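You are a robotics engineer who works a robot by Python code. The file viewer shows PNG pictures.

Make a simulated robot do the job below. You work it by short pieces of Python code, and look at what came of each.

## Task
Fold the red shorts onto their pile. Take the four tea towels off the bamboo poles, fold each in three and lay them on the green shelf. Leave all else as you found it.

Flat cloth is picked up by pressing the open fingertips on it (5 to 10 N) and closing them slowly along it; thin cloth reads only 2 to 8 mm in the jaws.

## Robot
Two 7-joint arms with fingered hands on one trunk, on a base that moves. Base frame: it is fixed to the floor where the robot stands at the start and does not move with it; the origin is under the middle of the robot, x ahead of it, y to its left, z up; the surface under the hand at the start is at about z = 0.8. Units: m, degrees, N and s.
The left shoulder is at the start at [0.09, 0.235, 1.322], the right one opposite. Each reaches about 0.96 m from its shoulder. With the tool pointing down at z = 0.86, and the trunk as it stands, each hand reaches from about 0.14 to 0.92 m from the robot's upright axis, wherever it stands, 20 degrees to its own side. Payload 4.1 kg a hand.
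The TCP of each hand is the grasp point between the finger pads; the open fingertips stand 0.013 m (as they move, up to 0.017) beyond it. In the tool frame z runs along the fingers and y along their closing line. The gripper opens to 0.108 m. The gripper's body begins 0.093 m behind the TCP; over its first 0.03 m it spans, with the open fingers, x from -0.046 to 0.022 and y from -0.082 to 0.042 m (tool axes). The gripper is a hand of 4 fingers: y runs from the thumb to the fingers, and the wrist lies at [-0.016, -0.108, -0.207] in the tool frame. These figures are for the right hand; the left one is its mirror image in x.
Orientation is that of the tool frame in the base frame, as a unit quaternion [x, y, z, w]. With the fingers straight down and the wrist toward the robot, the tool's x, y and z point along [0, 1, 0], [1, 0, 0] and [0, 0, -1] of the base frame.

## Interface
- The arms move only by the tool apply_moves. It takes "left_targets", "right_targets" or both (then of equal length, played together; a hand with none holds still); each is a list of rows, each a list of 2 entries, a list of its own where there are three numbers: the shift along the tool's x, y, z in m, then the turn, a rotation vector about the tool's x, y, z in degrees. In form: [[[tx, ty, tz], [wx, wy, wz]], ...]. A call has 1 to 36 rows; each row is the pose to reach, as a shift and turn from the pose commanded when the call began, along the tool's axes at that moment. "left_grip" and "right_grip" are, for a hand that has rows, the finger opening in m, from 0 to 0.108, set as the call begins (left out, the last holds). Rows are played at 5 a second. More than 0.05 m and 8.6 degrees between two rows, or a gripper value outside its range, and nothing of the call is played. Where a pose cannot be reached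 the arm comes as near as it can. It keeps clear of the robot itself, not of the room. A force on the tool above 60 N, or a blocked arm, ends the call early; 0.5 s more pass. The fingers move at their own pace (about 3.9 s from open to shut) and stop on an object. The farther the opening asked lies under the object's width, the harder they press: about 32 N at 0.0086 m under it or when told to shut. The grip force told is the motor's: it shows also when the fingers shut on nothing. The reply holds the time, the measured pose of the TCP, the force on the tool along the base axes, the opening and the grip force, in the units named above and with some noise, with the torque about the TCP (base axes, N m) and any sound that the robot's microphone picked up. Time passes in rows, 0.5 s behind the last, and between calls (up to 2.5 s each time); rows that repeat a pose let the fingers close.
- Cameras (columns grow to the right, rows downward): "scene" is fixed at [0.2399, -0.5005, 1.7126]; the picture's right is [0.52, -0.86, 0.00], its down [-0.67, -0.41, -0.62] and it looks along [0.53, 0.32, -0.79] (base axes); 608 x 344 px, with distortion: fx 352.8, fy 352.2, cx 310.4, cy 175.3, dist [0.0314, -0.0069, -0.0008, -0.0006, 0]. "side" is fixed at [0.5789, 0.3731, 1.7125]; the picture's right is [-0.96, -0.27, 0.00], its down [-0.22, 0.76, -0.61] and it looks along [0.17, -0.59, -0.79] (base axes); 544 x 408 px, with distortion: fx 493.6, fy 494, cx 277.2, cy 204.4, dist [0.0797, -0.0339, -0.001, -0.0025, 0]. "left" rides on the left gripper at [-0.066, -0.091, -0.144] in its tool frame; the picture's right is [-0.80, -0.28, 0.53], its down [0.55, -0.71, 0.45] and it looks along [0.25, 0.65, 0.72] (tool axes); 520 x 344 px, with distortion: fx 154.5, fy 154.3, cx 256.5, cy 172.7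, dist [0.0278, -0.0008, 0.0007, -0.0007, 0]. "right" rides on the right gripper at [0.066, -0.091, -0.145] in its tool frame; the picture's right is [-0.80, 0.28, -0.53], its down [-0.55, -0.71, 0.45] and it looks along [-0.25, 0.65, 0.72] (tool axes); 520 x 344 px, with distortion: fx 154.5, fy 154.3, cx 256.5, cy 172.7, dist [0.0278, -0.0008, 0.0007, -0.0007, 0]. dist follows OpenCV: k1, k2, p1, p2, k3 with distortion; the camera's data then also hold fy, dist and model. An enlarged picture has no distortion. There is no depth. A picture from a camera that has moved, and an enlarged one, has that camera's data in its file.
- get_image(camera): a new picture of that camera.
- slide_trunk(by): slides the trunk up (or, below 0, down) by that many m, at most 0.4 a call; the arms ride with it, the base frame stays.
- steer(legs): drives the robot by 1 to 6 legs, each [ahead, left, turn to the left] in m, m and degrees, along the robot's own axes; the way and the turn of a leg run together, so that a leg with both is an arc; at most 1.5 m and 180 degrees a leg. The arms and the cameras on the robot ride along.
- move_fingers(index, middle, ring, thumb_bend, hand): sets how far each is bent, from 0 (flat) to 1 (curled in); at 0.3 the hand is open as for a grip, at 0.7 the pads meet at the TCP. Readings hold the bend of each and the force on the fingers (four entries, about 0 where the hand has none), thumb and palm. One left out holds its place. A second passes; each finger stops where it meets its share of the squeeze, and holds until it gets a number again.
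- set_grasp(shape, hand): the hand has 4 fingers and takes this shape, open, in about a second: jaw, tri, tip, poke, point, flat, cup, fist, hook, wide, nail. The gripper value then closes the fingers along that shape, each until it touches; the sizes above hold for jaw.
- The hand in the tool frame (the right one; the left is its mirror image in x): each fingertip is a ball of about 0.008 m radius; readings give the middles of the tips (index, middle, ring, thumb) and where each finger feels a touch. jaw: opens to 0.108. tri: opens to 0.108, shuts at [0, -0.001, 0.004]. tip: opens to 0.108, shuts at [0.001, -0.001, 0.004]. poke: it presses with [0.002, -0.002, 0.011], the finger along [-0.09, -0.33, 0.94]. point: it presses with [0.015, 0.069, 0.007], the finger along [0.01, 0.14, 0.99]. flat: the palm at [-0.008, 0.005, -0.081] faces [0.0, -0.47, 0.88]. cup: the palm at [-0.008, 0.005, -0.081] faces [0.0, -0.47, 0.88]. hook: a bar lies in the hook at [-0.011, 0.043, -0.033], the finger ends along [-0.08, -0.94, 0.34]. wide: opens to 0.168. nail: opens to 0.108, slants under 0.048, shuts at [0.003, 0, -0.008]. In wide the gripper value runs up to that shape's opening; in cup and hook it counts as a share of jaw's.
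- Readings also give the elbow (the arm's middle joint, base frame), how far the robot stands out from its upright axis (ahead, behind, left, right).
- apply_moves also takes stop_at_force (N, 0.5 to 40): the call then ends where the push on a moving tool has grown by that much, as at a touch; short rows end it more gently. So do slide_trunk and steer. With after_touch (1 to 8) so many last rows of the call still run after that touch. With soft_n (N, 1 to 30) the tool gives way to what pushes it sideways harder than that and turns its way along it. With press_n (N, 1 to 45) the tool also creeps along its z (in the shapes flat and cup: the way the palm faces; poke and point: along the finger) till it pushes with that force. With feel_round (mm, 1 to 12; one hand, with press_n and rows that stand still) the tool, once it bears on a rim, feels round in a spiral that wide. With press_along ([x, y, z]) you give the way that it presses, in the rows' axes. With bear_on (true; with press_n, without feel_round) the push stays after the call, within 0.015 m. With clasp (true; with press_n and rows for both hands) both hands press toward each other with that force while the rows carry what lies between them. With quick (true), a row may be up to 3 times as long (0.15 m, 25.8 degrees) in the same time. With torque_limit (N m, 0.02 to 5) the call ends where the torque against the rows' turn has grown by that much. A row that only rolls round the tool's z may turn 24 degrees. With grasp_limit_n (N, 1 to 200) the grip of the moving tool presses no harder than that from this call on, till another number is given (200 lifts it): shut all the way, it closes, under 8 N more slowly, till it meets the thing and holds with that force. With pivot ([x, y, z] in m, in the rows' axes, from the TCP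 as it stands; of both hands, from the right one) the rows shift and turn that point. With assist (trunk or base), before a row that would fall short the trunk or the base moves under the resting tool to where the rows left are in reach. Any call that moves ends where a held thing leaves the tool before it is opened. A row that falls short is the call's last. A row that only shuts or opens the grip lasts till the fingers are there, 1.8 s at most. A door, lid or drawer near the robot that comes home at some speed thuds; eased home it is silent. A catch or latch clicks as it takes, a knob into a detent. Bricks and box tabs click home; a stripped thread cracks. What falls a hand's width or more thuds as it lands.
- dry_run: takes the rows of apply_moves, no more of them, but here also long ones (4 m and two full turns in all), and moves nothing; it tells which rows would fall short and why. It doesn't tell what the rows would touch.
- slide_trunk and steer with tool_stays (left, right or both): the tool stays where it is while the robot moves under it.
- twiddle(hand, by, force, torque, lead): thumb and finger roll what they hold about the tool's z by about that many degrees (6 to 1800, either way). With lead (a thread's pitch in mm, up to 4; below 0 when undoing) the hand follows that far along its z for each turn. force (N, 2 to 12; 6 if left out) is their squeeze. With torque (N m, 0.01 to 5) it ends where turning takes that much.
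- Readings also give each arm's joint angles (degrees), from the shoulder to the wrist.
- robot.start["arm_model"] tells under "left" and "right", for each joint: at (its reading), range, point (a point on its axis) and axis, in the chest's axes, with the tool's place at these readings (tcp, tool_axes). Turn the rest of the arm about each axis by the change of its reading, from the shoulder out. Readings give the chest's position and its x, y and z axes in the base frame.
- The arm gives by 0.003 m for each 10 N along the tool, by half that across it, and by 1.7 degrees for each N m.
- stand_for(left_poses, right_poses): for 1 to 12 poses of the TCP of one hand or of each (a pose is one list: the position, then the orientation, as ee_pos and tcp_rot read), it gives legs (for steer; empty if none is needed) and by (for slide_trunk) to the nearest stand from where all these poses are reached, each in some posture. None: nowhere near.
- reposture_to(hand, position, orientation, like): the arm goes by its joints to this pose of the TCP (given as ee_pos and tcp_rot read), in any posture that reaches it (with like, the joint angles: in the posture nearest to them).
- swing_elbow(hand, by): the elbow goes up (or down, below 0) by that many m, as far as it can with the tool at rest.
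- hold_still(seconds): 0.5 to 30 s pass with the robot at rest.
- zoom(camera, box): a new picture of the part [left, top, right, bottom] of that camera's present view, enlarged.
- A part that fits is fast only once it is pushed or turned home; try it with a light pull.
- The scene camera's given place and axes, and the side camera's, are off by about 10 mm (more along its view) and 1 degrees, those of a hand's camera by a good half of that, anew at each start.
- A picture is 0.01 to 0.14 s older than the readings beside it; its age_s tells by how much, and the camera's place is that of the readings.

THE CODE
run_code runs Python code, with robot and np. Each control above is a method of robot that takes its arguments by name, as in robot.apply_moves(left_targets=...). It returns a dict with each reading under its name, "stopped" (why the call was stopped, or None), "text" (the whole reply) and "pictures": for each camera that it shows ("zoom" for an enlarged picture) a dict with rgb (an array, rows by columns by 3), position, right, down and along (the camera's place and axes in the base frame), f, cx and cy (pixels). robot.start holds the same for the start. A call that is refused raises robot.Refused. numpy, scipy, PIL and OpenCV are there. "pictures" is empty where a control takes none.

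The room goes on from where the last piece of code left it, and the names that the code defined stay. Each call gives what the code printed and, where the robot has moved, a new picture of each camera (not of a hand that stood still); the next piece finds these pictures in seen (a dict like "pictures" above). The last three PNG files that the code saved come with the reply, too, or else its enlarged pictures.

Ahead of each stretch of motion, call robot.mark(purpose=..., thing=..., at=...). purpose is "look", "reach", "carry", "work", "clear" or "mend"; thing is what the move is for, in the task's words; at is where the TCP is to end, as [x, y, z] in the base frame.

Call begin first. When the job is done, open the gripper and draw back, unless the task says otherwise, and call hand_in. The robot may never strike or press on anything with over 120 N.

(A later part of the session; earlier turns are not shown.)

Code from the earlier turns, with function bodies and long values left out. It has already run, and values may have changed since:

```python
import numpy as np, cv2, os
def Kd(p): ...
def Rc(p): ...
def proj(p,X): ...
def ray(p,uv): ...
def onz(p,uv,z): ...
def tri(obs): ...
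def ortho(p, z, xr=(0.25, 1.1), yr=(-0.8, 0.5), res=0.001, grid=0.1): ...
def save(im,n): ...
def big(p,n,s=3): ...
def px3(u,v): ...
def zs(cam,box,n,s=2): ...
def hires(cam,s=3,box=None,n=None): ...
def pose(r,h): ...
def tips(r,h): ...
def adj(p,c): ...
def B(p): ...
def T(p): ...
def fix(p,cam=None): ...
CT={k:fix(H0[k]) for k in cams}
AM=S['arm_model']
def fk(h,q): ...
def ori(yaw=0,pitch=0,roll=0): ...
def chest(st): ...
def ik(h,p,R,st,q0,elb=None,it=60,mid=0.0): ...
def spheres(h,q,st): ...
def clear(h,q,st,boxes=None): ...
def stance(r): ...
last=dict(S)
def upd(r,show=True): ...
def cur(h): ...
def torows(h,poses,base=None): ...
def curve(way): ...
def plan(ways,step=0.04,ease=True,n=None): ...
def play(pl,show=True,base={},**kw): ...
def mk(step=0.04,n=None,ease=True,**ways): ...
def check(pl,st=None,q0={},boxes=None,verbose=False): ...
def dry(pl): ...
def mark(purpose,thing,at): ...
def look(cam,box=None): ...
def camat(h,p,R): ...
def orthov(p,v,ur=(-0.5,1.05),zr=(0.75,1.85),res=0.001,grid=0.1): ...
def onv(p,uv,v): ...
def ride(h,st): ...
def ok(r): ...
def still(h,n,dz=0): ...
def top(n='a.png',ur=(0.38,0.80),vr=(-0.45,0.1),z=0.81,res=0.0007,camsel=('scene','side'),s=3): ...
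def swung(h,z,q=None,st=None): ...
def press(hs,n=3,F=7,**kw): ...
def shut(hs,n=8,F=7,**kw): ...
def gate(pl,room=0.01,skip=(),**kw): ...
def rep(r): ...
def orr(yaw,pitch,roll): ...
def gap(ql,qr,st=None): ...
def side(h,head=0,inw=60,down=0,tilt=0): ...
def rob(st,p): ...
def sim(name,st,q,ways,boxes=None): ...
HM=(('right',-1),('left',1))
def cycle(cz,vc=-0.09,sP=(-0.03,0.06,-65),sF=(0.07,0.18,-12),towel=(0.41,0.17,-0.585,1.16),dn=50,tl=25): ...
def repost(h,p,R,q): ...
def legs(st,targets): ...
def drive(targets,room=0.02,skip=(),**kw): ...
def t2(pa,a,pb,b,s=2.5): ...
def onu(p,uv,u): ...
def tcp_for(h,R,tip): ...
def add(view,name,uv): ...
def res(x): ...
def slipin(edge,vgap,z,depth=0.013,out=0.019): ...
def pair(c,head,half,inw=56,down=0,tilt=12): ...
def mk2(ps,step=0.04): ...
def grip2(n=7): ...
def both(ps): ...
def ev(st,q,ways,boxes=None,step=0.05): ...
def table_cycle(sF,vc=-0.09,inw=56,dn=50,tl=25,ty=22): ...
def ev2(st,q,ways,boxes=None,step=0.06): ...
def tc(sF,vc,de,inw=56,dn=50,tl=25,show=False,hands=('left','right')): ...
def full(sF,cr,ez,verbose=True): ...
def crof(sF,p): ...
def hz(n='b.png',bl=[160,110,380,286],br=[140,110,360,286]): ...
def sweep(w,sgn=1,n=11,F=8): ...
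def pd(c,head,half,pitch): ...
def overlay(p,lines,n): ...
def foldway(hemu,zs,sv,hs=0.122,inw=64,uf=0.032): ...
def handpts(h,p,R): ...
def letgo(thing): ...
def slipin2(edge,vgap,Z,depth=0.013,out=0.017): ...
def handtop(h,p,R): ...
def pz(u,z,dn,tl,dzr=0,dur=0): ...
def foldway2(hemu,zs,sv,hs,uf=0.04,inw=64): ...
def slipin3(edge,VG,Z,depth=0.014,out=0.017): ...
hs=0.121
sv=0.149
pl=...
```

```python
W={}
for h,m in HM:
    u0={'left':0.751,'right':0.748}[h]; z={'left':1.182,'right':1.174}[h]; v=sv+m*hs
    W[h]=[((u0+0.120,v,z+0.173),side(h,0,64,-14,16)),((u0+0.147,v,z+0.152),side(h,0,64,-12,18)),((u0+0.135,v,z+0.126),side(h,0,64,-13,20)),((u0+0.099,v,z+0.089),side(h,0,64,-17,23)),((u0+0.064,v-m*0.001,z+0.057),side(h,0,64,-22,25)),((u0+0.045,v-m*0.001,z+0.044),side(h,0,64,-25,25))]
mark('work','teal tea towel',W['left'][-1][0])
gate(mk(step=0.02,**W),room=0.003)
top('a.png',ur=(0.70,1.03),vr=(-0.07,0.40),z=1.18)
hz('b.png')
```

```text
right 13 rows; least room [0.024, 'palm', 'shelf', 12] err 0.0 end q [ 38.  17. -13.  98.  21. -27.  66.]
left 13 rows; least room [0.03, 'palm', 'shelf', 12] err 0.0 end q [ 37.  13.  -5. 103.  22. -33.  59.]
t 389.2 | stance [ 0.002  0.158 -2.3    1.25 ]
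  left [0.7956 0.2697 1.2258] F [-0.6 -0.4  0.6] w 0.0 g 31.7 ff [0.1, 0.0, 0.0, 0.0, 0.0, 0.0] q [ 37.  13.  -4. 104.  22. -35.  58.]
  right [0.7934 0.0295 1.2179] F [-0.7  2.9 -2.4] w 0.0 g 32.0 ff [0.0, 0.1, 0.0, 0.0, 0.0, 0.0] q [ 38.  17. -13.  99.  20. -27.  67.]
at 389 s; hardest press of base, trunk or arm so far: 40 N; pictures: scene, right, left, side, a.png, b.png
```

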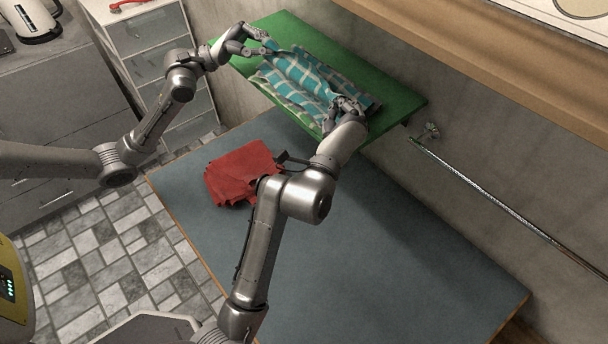

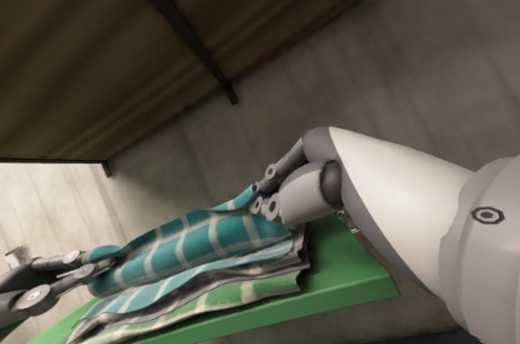

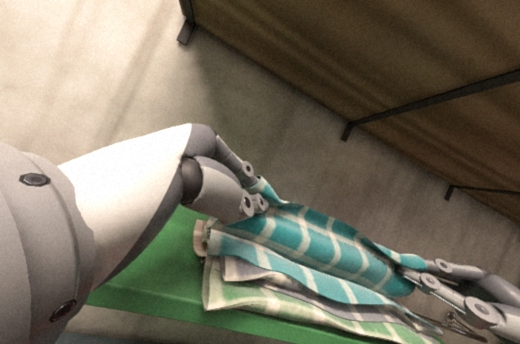

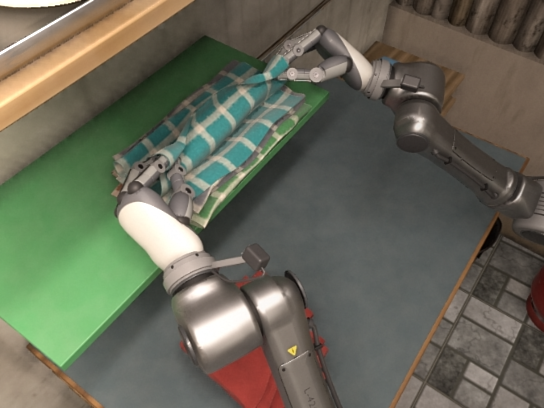

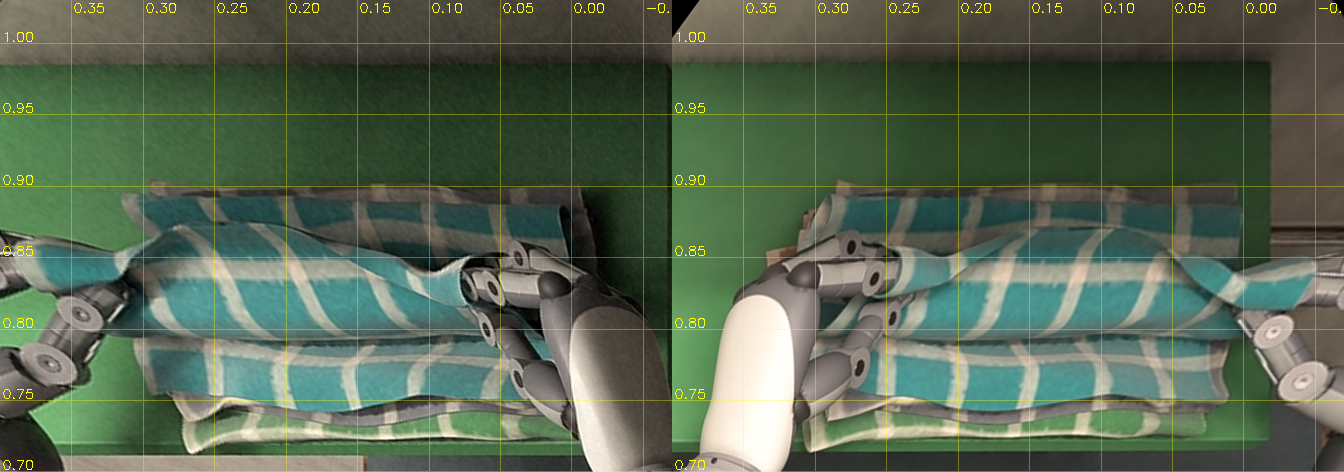

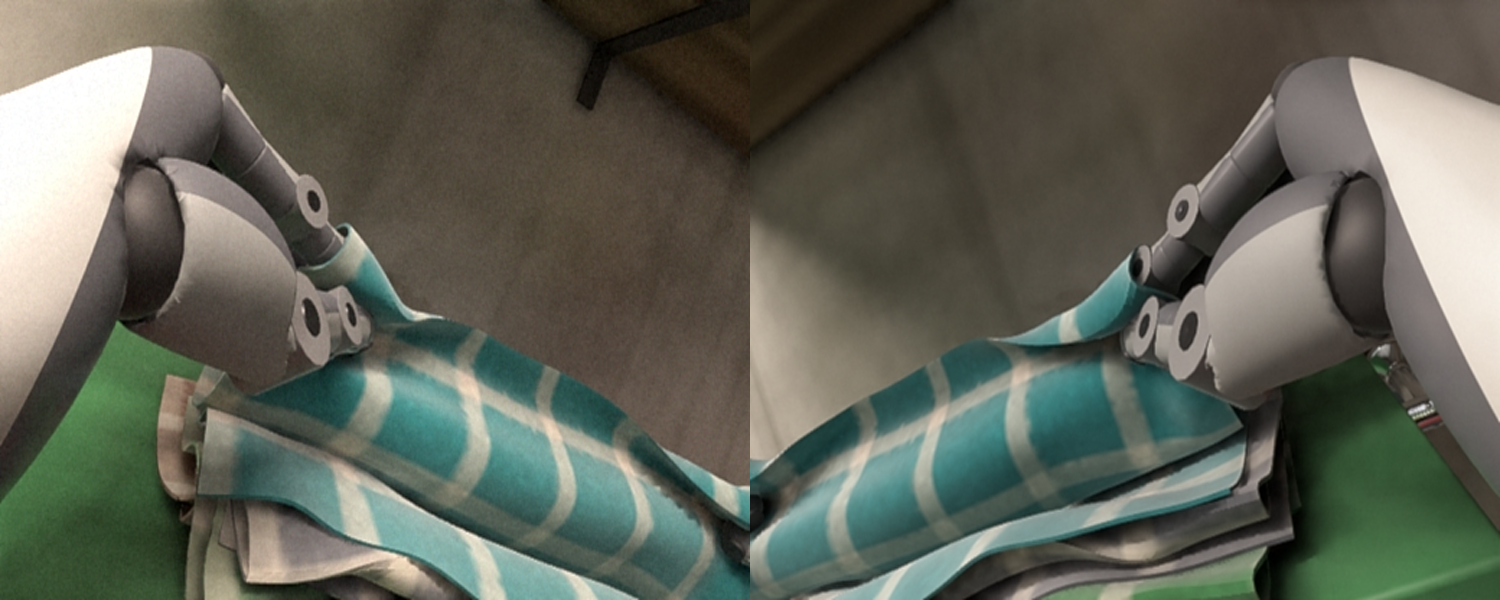

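```python
top('a.png',ur=(0.72,0.92),vr=(-0.02,0.33),z=1.235,res=0.0005)
top('b.png',ur=(0.72,0.92),vr=(-0.02,0.33),z=1.195,res=0.0005)
```

```text
at 389 s; hardest press of base, trunk or arm so far: 40 N; pictures: a.png, b.png
```

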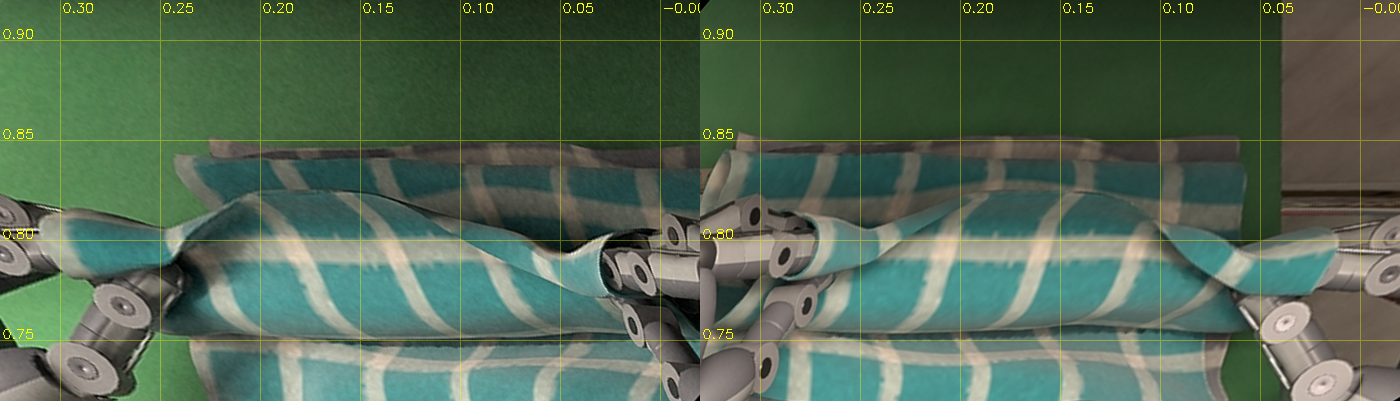

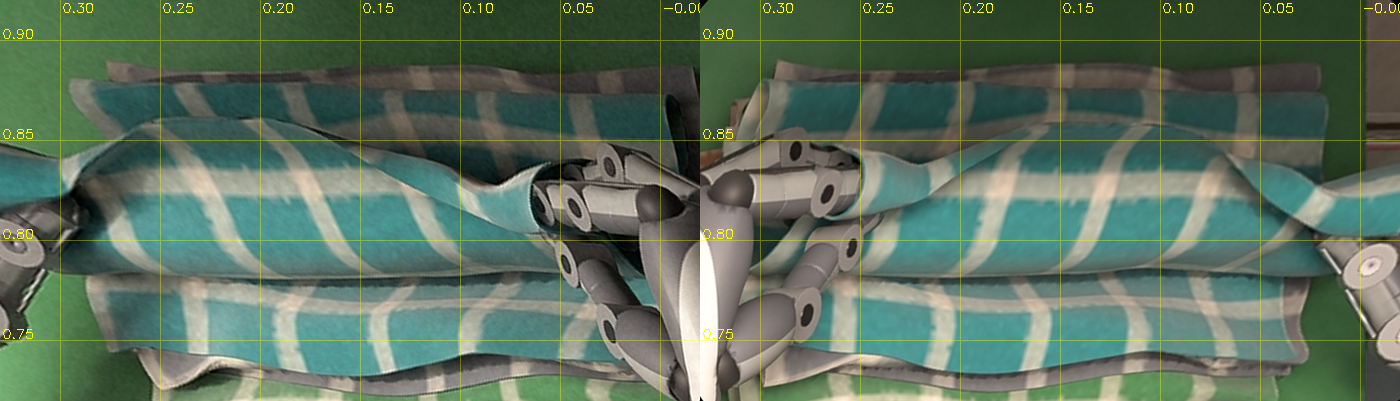

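```python
letgo('teal tea towel')
top('a.png',ur=(0.70,1.03),vr=(-0.07,0.40),z=1.19)
hz('b.png')
```

```text
right 9 rows; least room [0.025, 'palm', 'shelf', 0] err 0.0 end q [ 33.  27. -11. 108.  27. -29.  69.]
left 9 rows; least room [0.031, 'palm', 'shelf', 0] err 0.0 end q [ 31.  21.  -1. 113.  29. -39.  61.]
t 391.6 | stance [ 0.002  0.158 -2.3    1.249]
  left [0.75   0.3344 1.2409] F [-1.7  0.5 -0.8] w 0.0221 g 0.0 ff [0.0, 0.0, 0.0, 0.1, 0.1, 0.1] q [ 31.  22.  -1. 114.  29. -38.  62.]
  right [ 0.7471 -0.0344  1.2332] F [ 1.4  2.2 -3. ] w 0.0223 g 0.1 ff [0.1, 0.1, 0.0, 0.1, 0.0, 0.0] q [ 33.  27. -11. 109.  26. -30.  70.]
at 392 s; hardest press of base, trunk or arm so far: 40 N; pictures: scene, right, left, side, a.png, b.png
```

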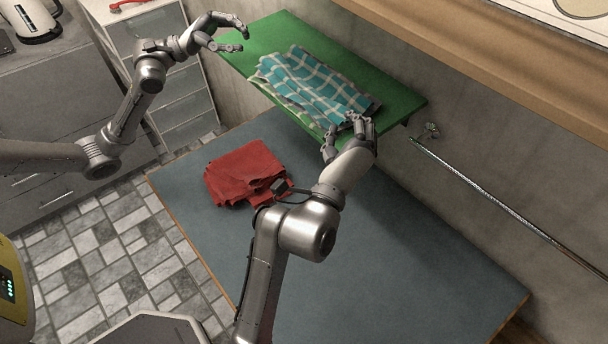

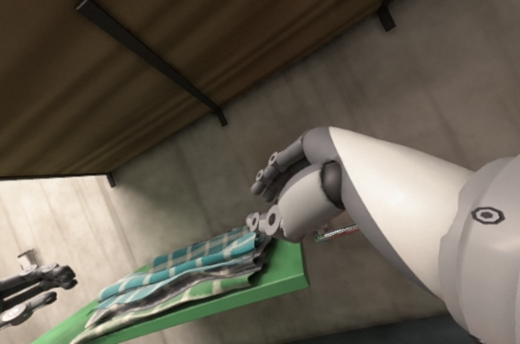

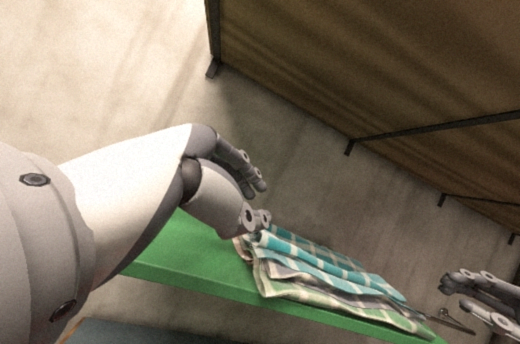

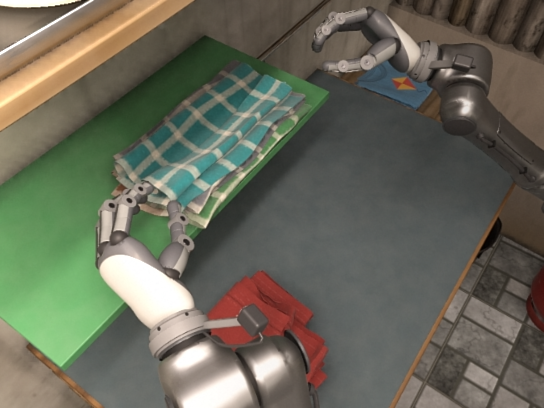

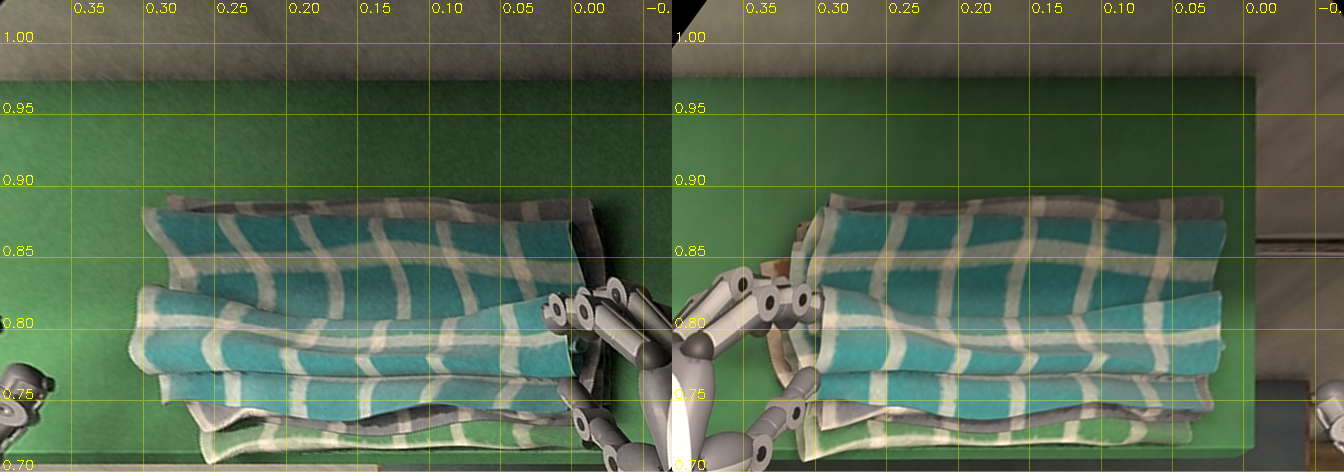

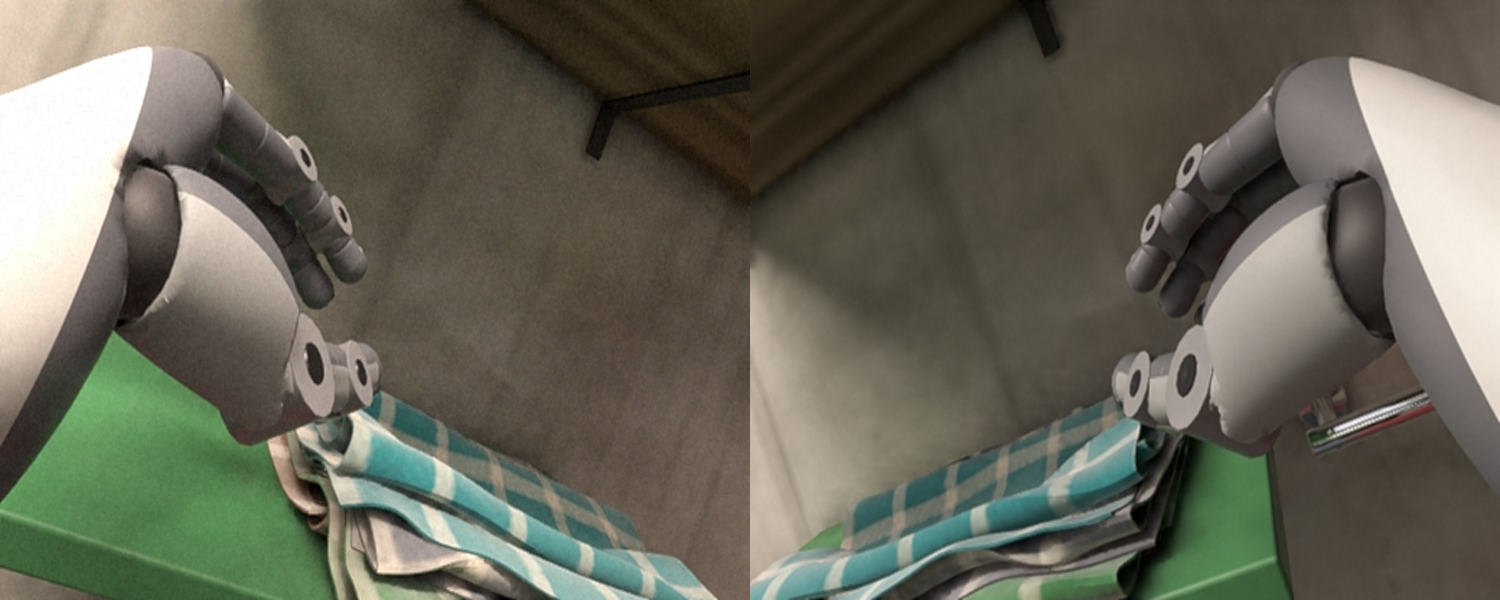

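```python
top('a.png',ur=(0.72,0.92),vr=(-0.02,0.33),z=1.195,res=0.0005)
pL=look('left',[215,215,295,275]); pR=look('right',[220,210,300,270])
save(np.hstack([cv2.resize(pL['rgb'],(800,600),interpolation=cv2.INTER_CUBIC),cv2.resize(pR['rgb'],(800,600),interpolation=cv2.INTER_CUBIC)]),'b.png')
pS=look('scene',[300,80,400,150]); pD=look('side',[100,130,230,230])
save(np.hstack([cv2.resize(pS['rgb'],(857,600),interpolation=cv2.INTER_CUBIC),cv2.resize(pD['rgb'],(780,600),interpolation=cv2.INTER_CUBIC)]),'c.png')
```

```text
at 392 s; hardest press of base, trunk or arm so far: 40 N; pictures: a.png, b.png, c.png
```

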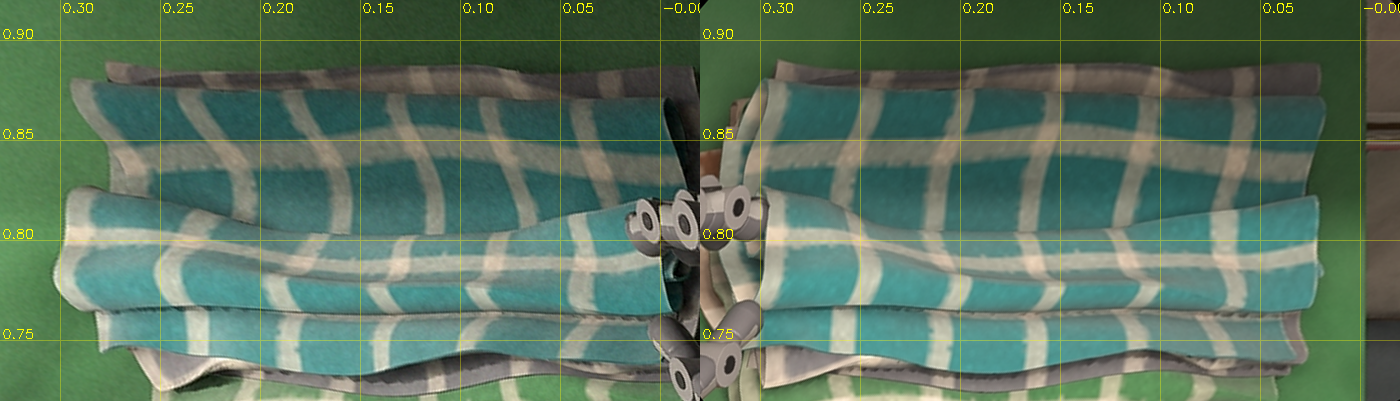

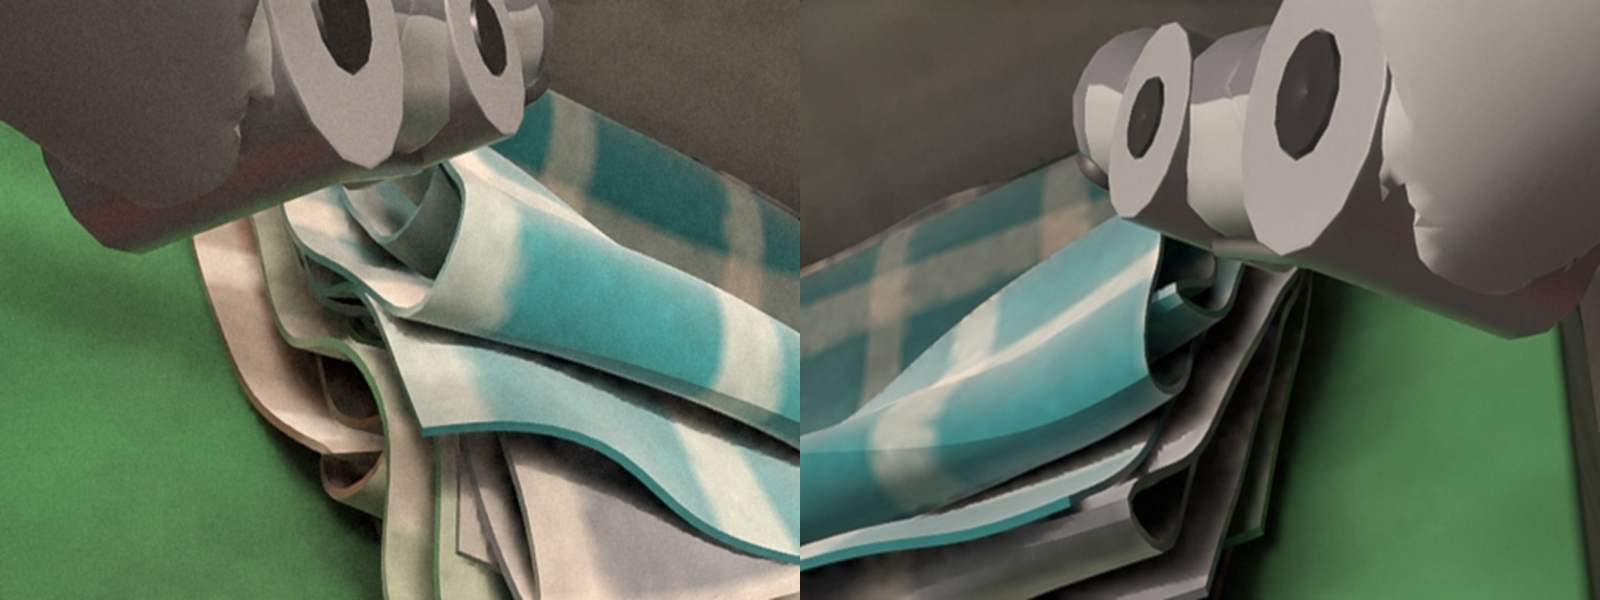

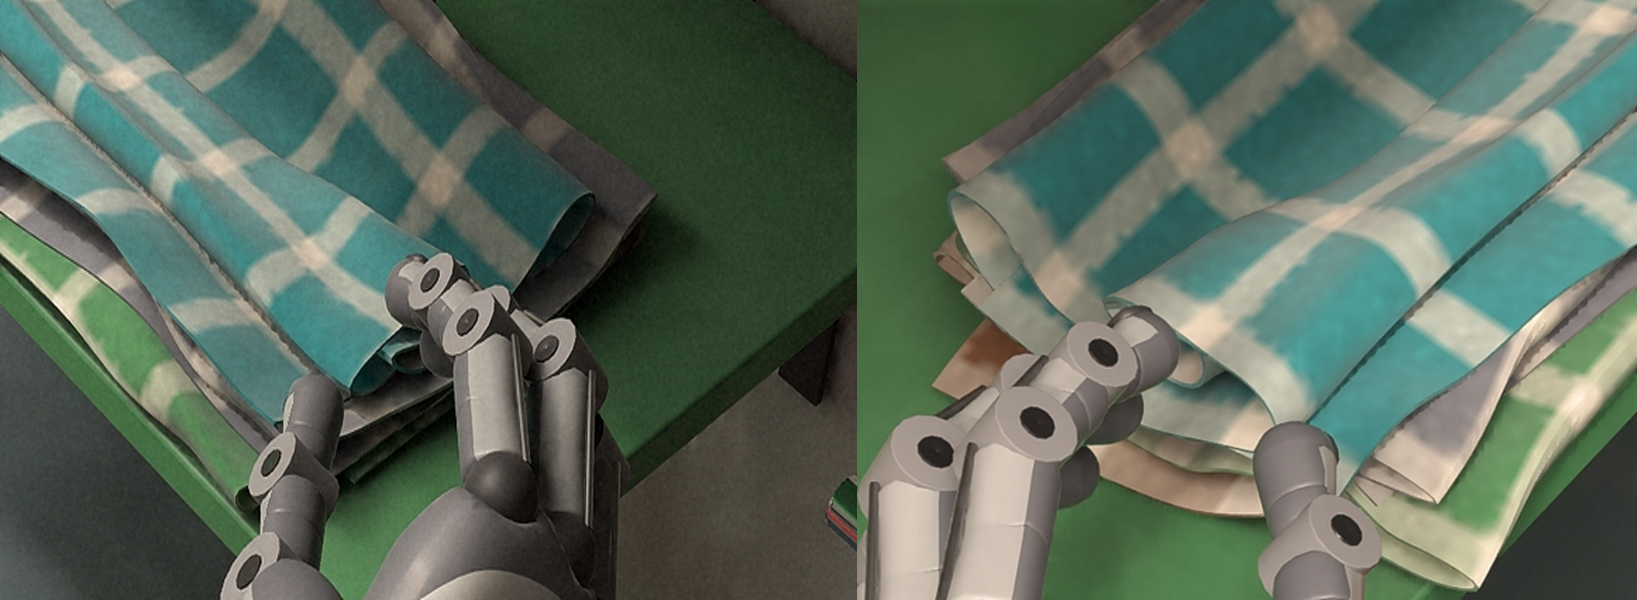

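```python
def avg(cam,box,n=4):
    ps=[look(cam,box) for _ in range(n)]; p=dict(ps[0]); p['rgb']=np.mean([q['rgb'] for q in ps],0).astype(np.uint8); return p
def hmap(ur=(0.73,0.90),vr=(-0.01,0.32),zs=np.arange(1.155,1.225,0.001),res=0.001):
    P=[]
    for cam in ('scene','side'):
        c=CT[cam]; uv=proj(c,[(u,v,z) for u in ur for v in vr for z in (1.17,1.21)])/3
        l,t=np.nanmin(uv,0)-3; r,b=np.nanmax(uv,0)+3
        P.append(avg(cam,[l,t,r,b]))
    S=[]
    for z in zs:
        A=[]
        for p in P:
            im=ortho(p,z,ur,vr,res,0).astype(np.float32); f=np.log(im[...,0]+8)-np.log(im[...,1]+8)
            f=f-cv2.blur(f,(45,1)); A.append(f)
        k=(41,5); bl=lambda x:cv2.blur(x,k)
        S.append(bl(A[0]*A[1])/np.sqrt(bl(A[0]**2)*bl(A[1]**2)+1e-9))
    return np.array(S),zs,np.arange(ur[1],ur[0],-res),np.arange(vr[1],vr[0],-res),P
S,zs_,us_,vs_,PP=hmap()
ims=[]
for v in (0.275,0.245,0.20,0.15,0.10,0.06,0.035):
    j=np.argmin(abs(vs_-v)); a=S[::-1,::-1,j]   # rows z down, cols u up
    im=cv2.applyColorMap((np.clip(a,0,1)**3*255).astype(np.uint8),cv2.COLORMAP_INFERNO)[...,::-1]
    im=cv2.resize(im,None,fx=3,fy=3,interpolation=cv2.INTER_NEAREST).copy()
    for u in np.arange(0.74,0.9,0.02):
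        c=int((u-us_[-1])*3000); cv2.line(im,(c,0),(c,im.shape[0]),(0,160,160),1); cv2.putText(im,f'{u:.2f}',(c+2,12),0,0.4,(0,255,255),1)
    for z in np.arange(1.16,1.22,0.01):
        r=int((zs_[-1]-z)*3000)+1; cv2.line(im,(0,r),(im.shape[1],r),(0,160,160),1); cv2.putText(im,f'{z:.2f}',(2,r-2),0,0.4,(0,255,255),1)
    cv2.putText(im,f'v={v}',(380,35),0,0.6,(255,255,255),1); ims.append(im)
ims+= [np.zeros_like(ims[0])]*2
save(np.vstack([np.hstack(ims[i:i+3]) for i in (0,3,6)]),'a.png')
```

```text
at 392 s; hardest press of base, trunk or arm so far: 40 N; pictures: a.png
```

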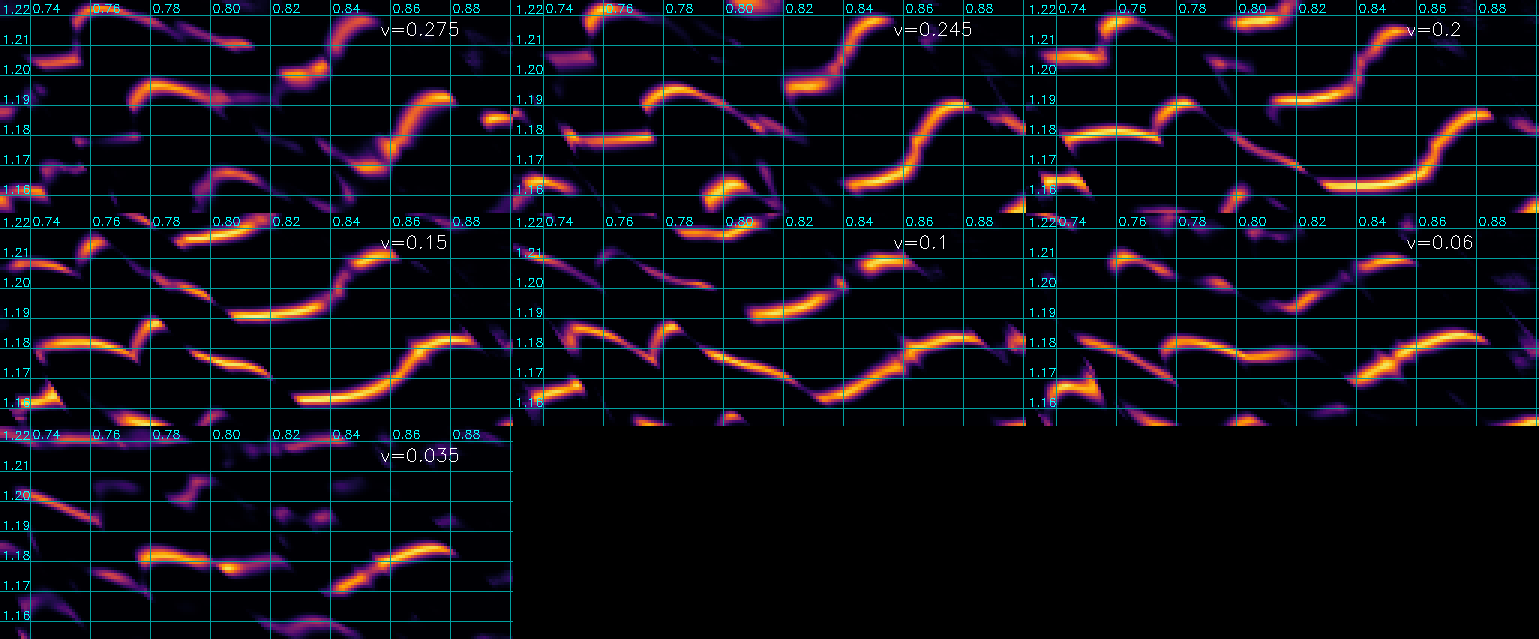

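```python
for h in ('left','right'): print(h,AM[h]['range'])
def rake(h,u,v,z,pitch=10,yaw=12,w=0.108):
    m=1 if h=='right' else -1
    R=ori(m*yaw,pitch); f=np.array([-0.010*m,w/2+0.008,0.004])   # middle fingertip
    return (np.array([u,v,z])-R.apply(f),R)
st=stance(last)
for pitch in (0,10,20):
  for yaw in (12,20):
    for h,v in (('left',0.255),('right',0.045)):
        p,R=rake(h,0.84,v,1.177,pitch,yaw)
        pl=mk(step=0.03,**{h:[(p+[-0.01,0,0.06],R),(p,R)]})
        q=np.array(last[h+'_joint angles']); w=(9,)
        for a,b in pl[h]:
            q,ep,er=ik(h,a,b,st,q,it=25); c=clear(h,q,st)
            if c[0]<w[0]: w=c
        m=1 if h=='right' else -1
        print(pitch,yaw,h,len(pl[h]),np.round(q),round(ep,3),round(er,1),w,'thumb',np.round(p+R.apply([-0.007*m,-0.061,0.002]),3), robot.dry_run(**{h+'_targets':torows(h,pl[h])})['text'][:60])
```

```text
left [[-66.0, 170.0], [-23.0, 147.0], [-147.0, 147.0], [2.0, 144.0], [-164.0, 164.0], [-115.0, 115.0], [-172.0, 172.0]]
right [[-66.0, 170.0], [-23.0, 147.0], [-147.0, 147.0], [2.0, 144.0], [-164.0, 164.0], [-115.0, 115.0], [-172.0, 172.0]]
0 12 left 20 [ 72.  35. -39.  88.  50. -92.  42.] 0.0 0.0 (np.float64(-0.017), 'wrist', 'upshelf') thumb [0.719 0.278 1.179] every row is in reach
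left fingertips at the last pose, as n
0 12 right 20 [ 79.  37. -50.  85.  58. -83.  44.] 0.0 0.0 (np.float64(-0.017), 'wrist', 'upshelf') thumb [0.719 0.022 1.179] every row is in reach
right fingertips at the last pose, as 
0 20 left 20 [ 73.  38. -39.  88.  56. -87.  34.] 0.0 0.0 (np.float64(-0.02), 'wrist', 'upshelf') thumb [0.723 0.294 1.179] every row is in reach
left fingertips at the last pose, as n
0 20 right 20 [ 80.  40. -51.  84.  64. -78.  35.] 0.0 0.0 (np.float64(-0.02), 'wrist', 'upshelf') thumb [0.723 0.006 1.179] every row is in reach
right fingertips at the last pose, as 
10 12 left 18 [ 66.  36. -37.  96.  40. -87.  45.] 0.0 0.0 (np.float64(0.032), 'wrist', 'upshelf') thumb [0.721 0.277 1.158] every row is in reach
left fingertips at the last pose, as n
10 12 right 18 [ 72.  39. -48.  94.  46. -78.  48.] 0.0 0.0 (np.float64(0.032), 'wrist', 'upshelf') thumb [0.721 0.023 1.158] every row is in reach
right fingertips at the last pose, as 
10 20 left 19 [ 66.  40. -37.  96.  47. -81.  37.] 0.0 0.0 (np.float64(0.025), 'wrist', 'upshelf') thumb [0.725 0.294 1.158] every row is in reach
left fingertips at the last pose, as n
10 20 right 19 [ 73.  42. -50.  93.  54. -71.  40.] 0.0 0.0 (np.float64(0.026), 'wrist', 'upshelf') thumb [0.725 0.006 1.158] every row is in reach
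right fingertips at the last pose, as 
20 12 left 17 [ 59.  35. -36. 102.  28. -80.  46.] 0.0 0.0 (np.float64(0.034), 'thumb', 'shelf') thumb [0.726 0.276 1.137] every row is in reach
left fingertips at the last pose, as n
20 12 right 17 [ 65.  38. -46.  99.  33. -72.  51.] 0.0 0.0 (np.float64(0.034), 'thumb', 'shelf') thumb [0.726 0.024 1.137] every row is in reach
right fingertips at the last pose, as 
20 20 left 17 [ 58.  39. -35. 102.  36. -73.  39.] 0.0 0.0 (np.float64(0.034), 'thumb', 'shelf') thumb [0.73  0.292 1.137] every row is in reach
left fingertips at the last pose, as n
20 20 right 18 [ 66.  43. -47.  99.  41. -64.  44.] 0.0 0.0 (np.float64(0.034), 'thumb', 'shelf') thumb [0.73  0.008 1.137] every row is in reach
right fingertips at the last pose, as
at 392 s; hardest press of base, trunk or arm so far: 40 N; pictures: scene, side
```

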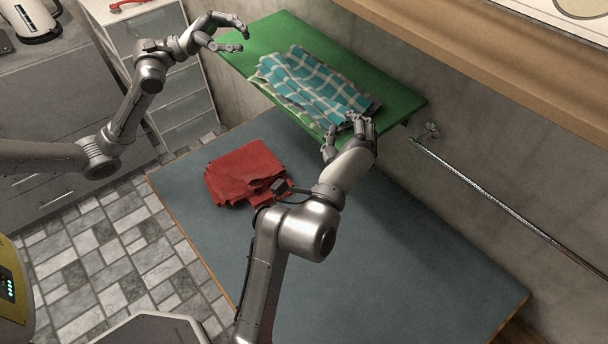

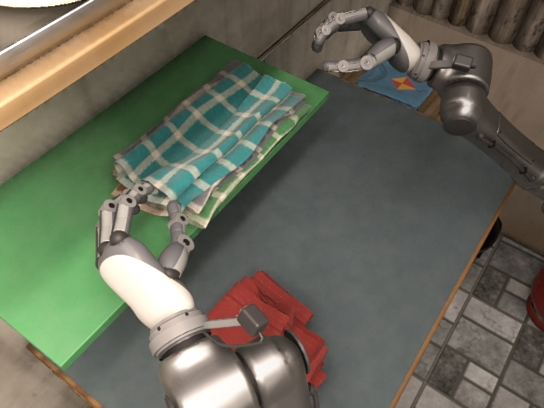

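```python
RK={'left':(0.844,0.255,1.177),'right':(0.839,0.047,1.179)}
W={}
for h,m in HM:
    u,v,z=RK[h]
    W[h]=[rake(h,u-0.006,v+m*0.008,z+0.058,14),rake(h,u,v,z+0.024,10)]
pl=mk(step=0.03,**W)
for h,m in HM:
    mm=-m
    for i,(p,R) in enumerate(pl[h]):
        w=min(0.108,0.022+0.0277*0.2*(i+1))/2+0.008
        P=p+R.apply([[0.009*mm,w,0.004],[-0.028*mm,w,0],[-0.004*mm,-w,0.002]])
        if i%2==0 or i>14: print(h,i,np.round(P,3).tolist())
print({h:[round(float(np.linalg.norm((pl['left'][i][0]+pl['left'][i][1].apply([-0.066,-0.091,-0.145]))-(pl['right'][i][0]+pl['right'][i][1].apply([0.066,-0.091,-0.145])))),3) for i in (5,10,-1)] for h in ('cams',)})
check(pl)
```

```text
right 0 [[0.762, -0.034, 1.252], [0.774, -0.054, 1.223], [0.734, -0.025, 1.218]]
right 2 [[0.769, -0.026, 1.254], [0.779, -0.05, 1.228], [0.729, -0.02, 1.214]]
right 4 [[0.776, -0.015, 1.255], [0.785, -0.044, 1.232], [0.725, -0.014, 1.211]]
right 6 [[0.785, -0.003, 1.254], [0.792, -0.035, 1.237], [0.722, -0.008, 1.209]]
right 8 [[0.795, 0.011, 1.253], [0.801, -0.024, 1.24], [0.719, -0.002, 1.208]]
right 10 [[0.805, 0.026, 1.249], [0.812, -0.01, 1.242], [0.717, 0.005, 1.207]]
right 12 [[0.816, 0.041, 1.244], [0.823, 0.005, 1.242], [0.716, 0.012, 1.208]]
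right 14 [[0.828, 0.057, 1.237], [0.834, 0.021, 1.241], [0.715, 0.02, 1.209]]
right 15 [[0.833, 0.063, 1.216], [0.84, 0.027, 1.22], [0.716, 0.025, 1.193]]
right 16 [[0.835, 0.066, 1.203], [0.842, 0.029, 1.207], [0.718, 0.027, 1.183]]
left 0 [[0.765, 0.334, 1.259], [0.777, 0.354, 1.23], [0.736, 0.325, 1.225]]
left 2 [[0.772, 0.326, 1.261], [0.782, 0.351, 1.235], [0.732, 0.321, 1.222]]
left 4 [[0.78, 0.316, 1.261], [0.788, 0.345, 1.239], [0.728, 0.315, 1.219]]
left 6 [[0.789, 0.304, 1.26], [0.796, 0.336, 1.243], [0.725, 0.31, 1.215]]
left 8 [[0.799, 0.291, 1.258], [0.805, 0.325, 1.245], [0.723, 0.303, 1.213]]
left 10 [[0.809, 0.276, 1.253], [0.816, 0.312, 1.245], [0.721, 0.297, 1.211]]
left 12 [[0.821, 0.26, 1.245], [0.827, 0.297, 1.243], [0.72, 0.29, 1.209]]
left 14 [[0.833, 0.245, 1.235], [0.839, 0.281, 1.239], [0.72, 0.282, 1.207]]
left 15 [[0.838, 0.239, 1.213], [0.845, 0.275, 1.217], [0.721, 0.277, 1.191]]
left 16 [[0.84, 0.236, 1.201], [0.847, 0.273, 1.205], [0.723, 0.275, 1.181]]
{'cams': [0.395, 0.272, 0.133]}
right 17 rows; least room (np.float64(0.049), 'wrist', 'upshelf', 14) err 0.0 end q [ 75.  39. -48.  93.  49. -79.  48.]
left 17 rows; least room (np.float64(0.048), 'wrist', 'upshelf', 14) err 0.0 end q [ 69.  36. -37.  95.  42. -87.  44.]
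at 392 s; hardest press of base, trunk or arm so far: 40 N; pictures: none, as the robot has not moved
```

```python
mark('mend','teal tea towel',pl['left'][-1][0])
gate(pl,room=0.01,left_grip=0.108,right_grip=0.108)
for h in ('left','right'): print(h,np.round([T(x) for x in tips(last,h)],4) if False else np.round(cur(h)[0]+cur(h)[1].apply(np.array(last[h+'_fingertips'])),4).tolist())
hz('b.png',[150,90,370,266],[150,90,370,266])
top('a.png',ur=(0.70,0.92),vr=(-0.02,0.33),z=1.20,res=0.0005)
```

```text
right 17 rows; least room [0.049, 'wrist', 'upshelf', 14] err 0.0 end q [ 75.  39. -48.  93.  49. -79.  48.]
left 17 rows; least room [0.048, 'wrist', 'upshelf', 14] err 0.0 end q [ 69.  36. -37.  95.  42. -87.  44.]
t 396.1 | stance [ 0.003  0.158 -2.3    1.249]
  left [0.7817 0.2581 1.1946] F [1.4 0.4 0. ] w 0.1051 g 0.0 ff [0.0, 0.0, 0.0, 0.1, 0.0, 0.0] q [ 68.  37. -36.  96.  41. -88.  44.]
  right [0.7773 0.0446 1.1955] F [ 0.1 -1.3 -0.6] w 0.1053 g 0.1 ff [0.0, 0.1, 0.0, 0.0, 0.0, 0.1] q [ 75.  38. -47.  94.  48. -81.  48.]
left [[0.8397, 0.2365, 1.2018], [0.8432, 0.2554, 1.2022], [0.8478, 0.2732, 1.2055], [0.7241, 0.2771, 1.1817]]
right [[0.8353, 0.0662, 1.2017], [0.8393, 0.0471, 1.2023], [0.843, 0.0296, 1.2065], [0.7204, 0.0257, 1.1838]]
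at 396 s; hardest press of base, trunk or arm so far: 40 N; pictures: scene, right, left, side, b.png, a.png
```

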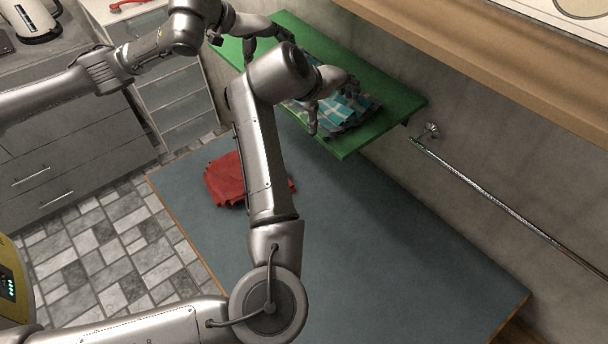

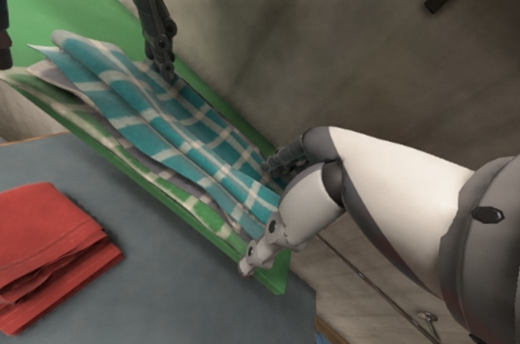

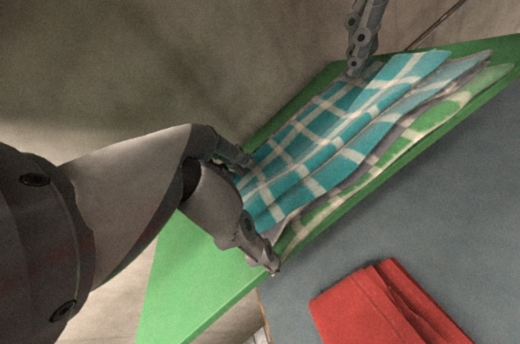

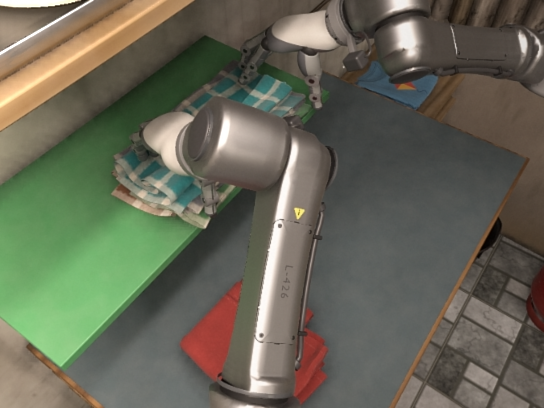

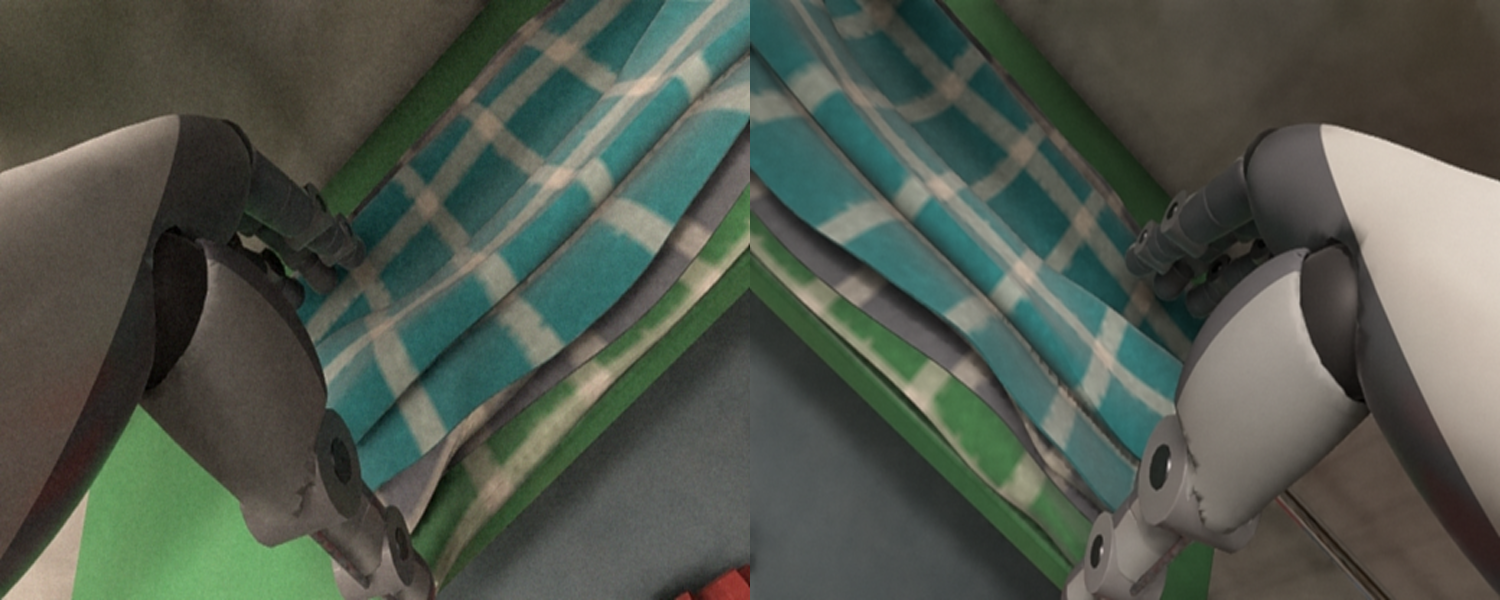

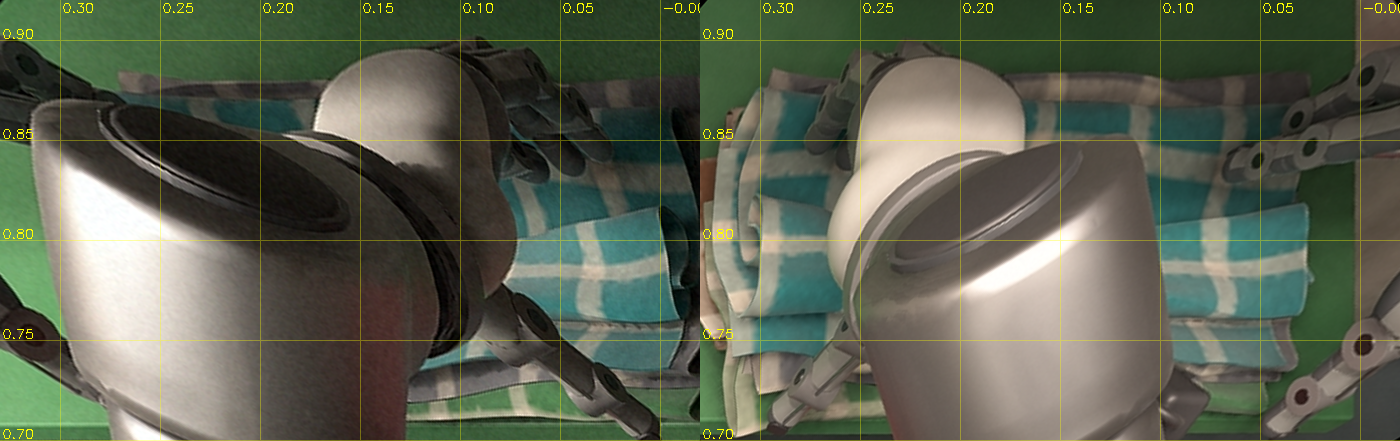

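```python
PL={'left':[(0.844,1.183),(0.839,1.1765),(0.826,1.178),(0.812,1.183),(0.801,1.188)],
    'right':[(0.839,1.185),(0.836,1.1775),(0.826,1.1755),(0.812,1.177),(0.799,1.181)]}
W={h:[rake(h,u,RK[h][1],z,10) for u,z in PL[h]] for h,m in HM}
mark('mend','teal tea towel',W['left'][-1][0])
gate(mk(step=0.008,**W),room=0.005)
hz('b.png',[150,90,370,266],[150,90,370,266])
pS=look('scene',[300,80,400,150]); pD=look('side',[100,130,230,230])
save(np.hstack([cv2.resize(pS['rgb'],(857,600),interpolation=cv2.INTER_CUBIC),cv2.resize(pD['rgb'],(780,600),interpolation=cv2.INTER_CUBIC)]),'c.png')
top('a.png',ur=(0.70,0.92),vr=(-0.02,0.33),z=1.19,res=0.0005)
```

```text
right 10 rows; least room [0.05, 'knuckle', 'shelf', 4] err 0.0 end q [ 70.  41. -47. 103.  46. -83.  52.]
left 10 rows; least room [0.051, 'knuckle', 'shelf', 3] err 0.0 end q [ 64.  38. -36. 105.  40. -92.  48.]
t 398.4 | stance [ 0.003  0.158 -2.3    1.251]
  left [0.7384 0.2577 1.1815] F [0.3 1.  0.4] w 0.1051 g 0.0 ff [0.1, 0.0, 0.0, 0.1, 0.1, 0.1] q [ 64.  38. -36. 106.  40. -92.  49.]
  right [0.7367 0.0434 1.1735] F [ 0.2 -0.9 -0.6] w 0.1055 g 0.0 ff [0.0, 0.0, 0.0, 0.0, 0.0, 0.0] q [ 70.  41. -46. 104.  45. -83.  52.]
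at 398 s; hardest press of base, trunk or arm so far: 40 N; pictures: scene, right, left, side, b.png, c.png, a.png
```

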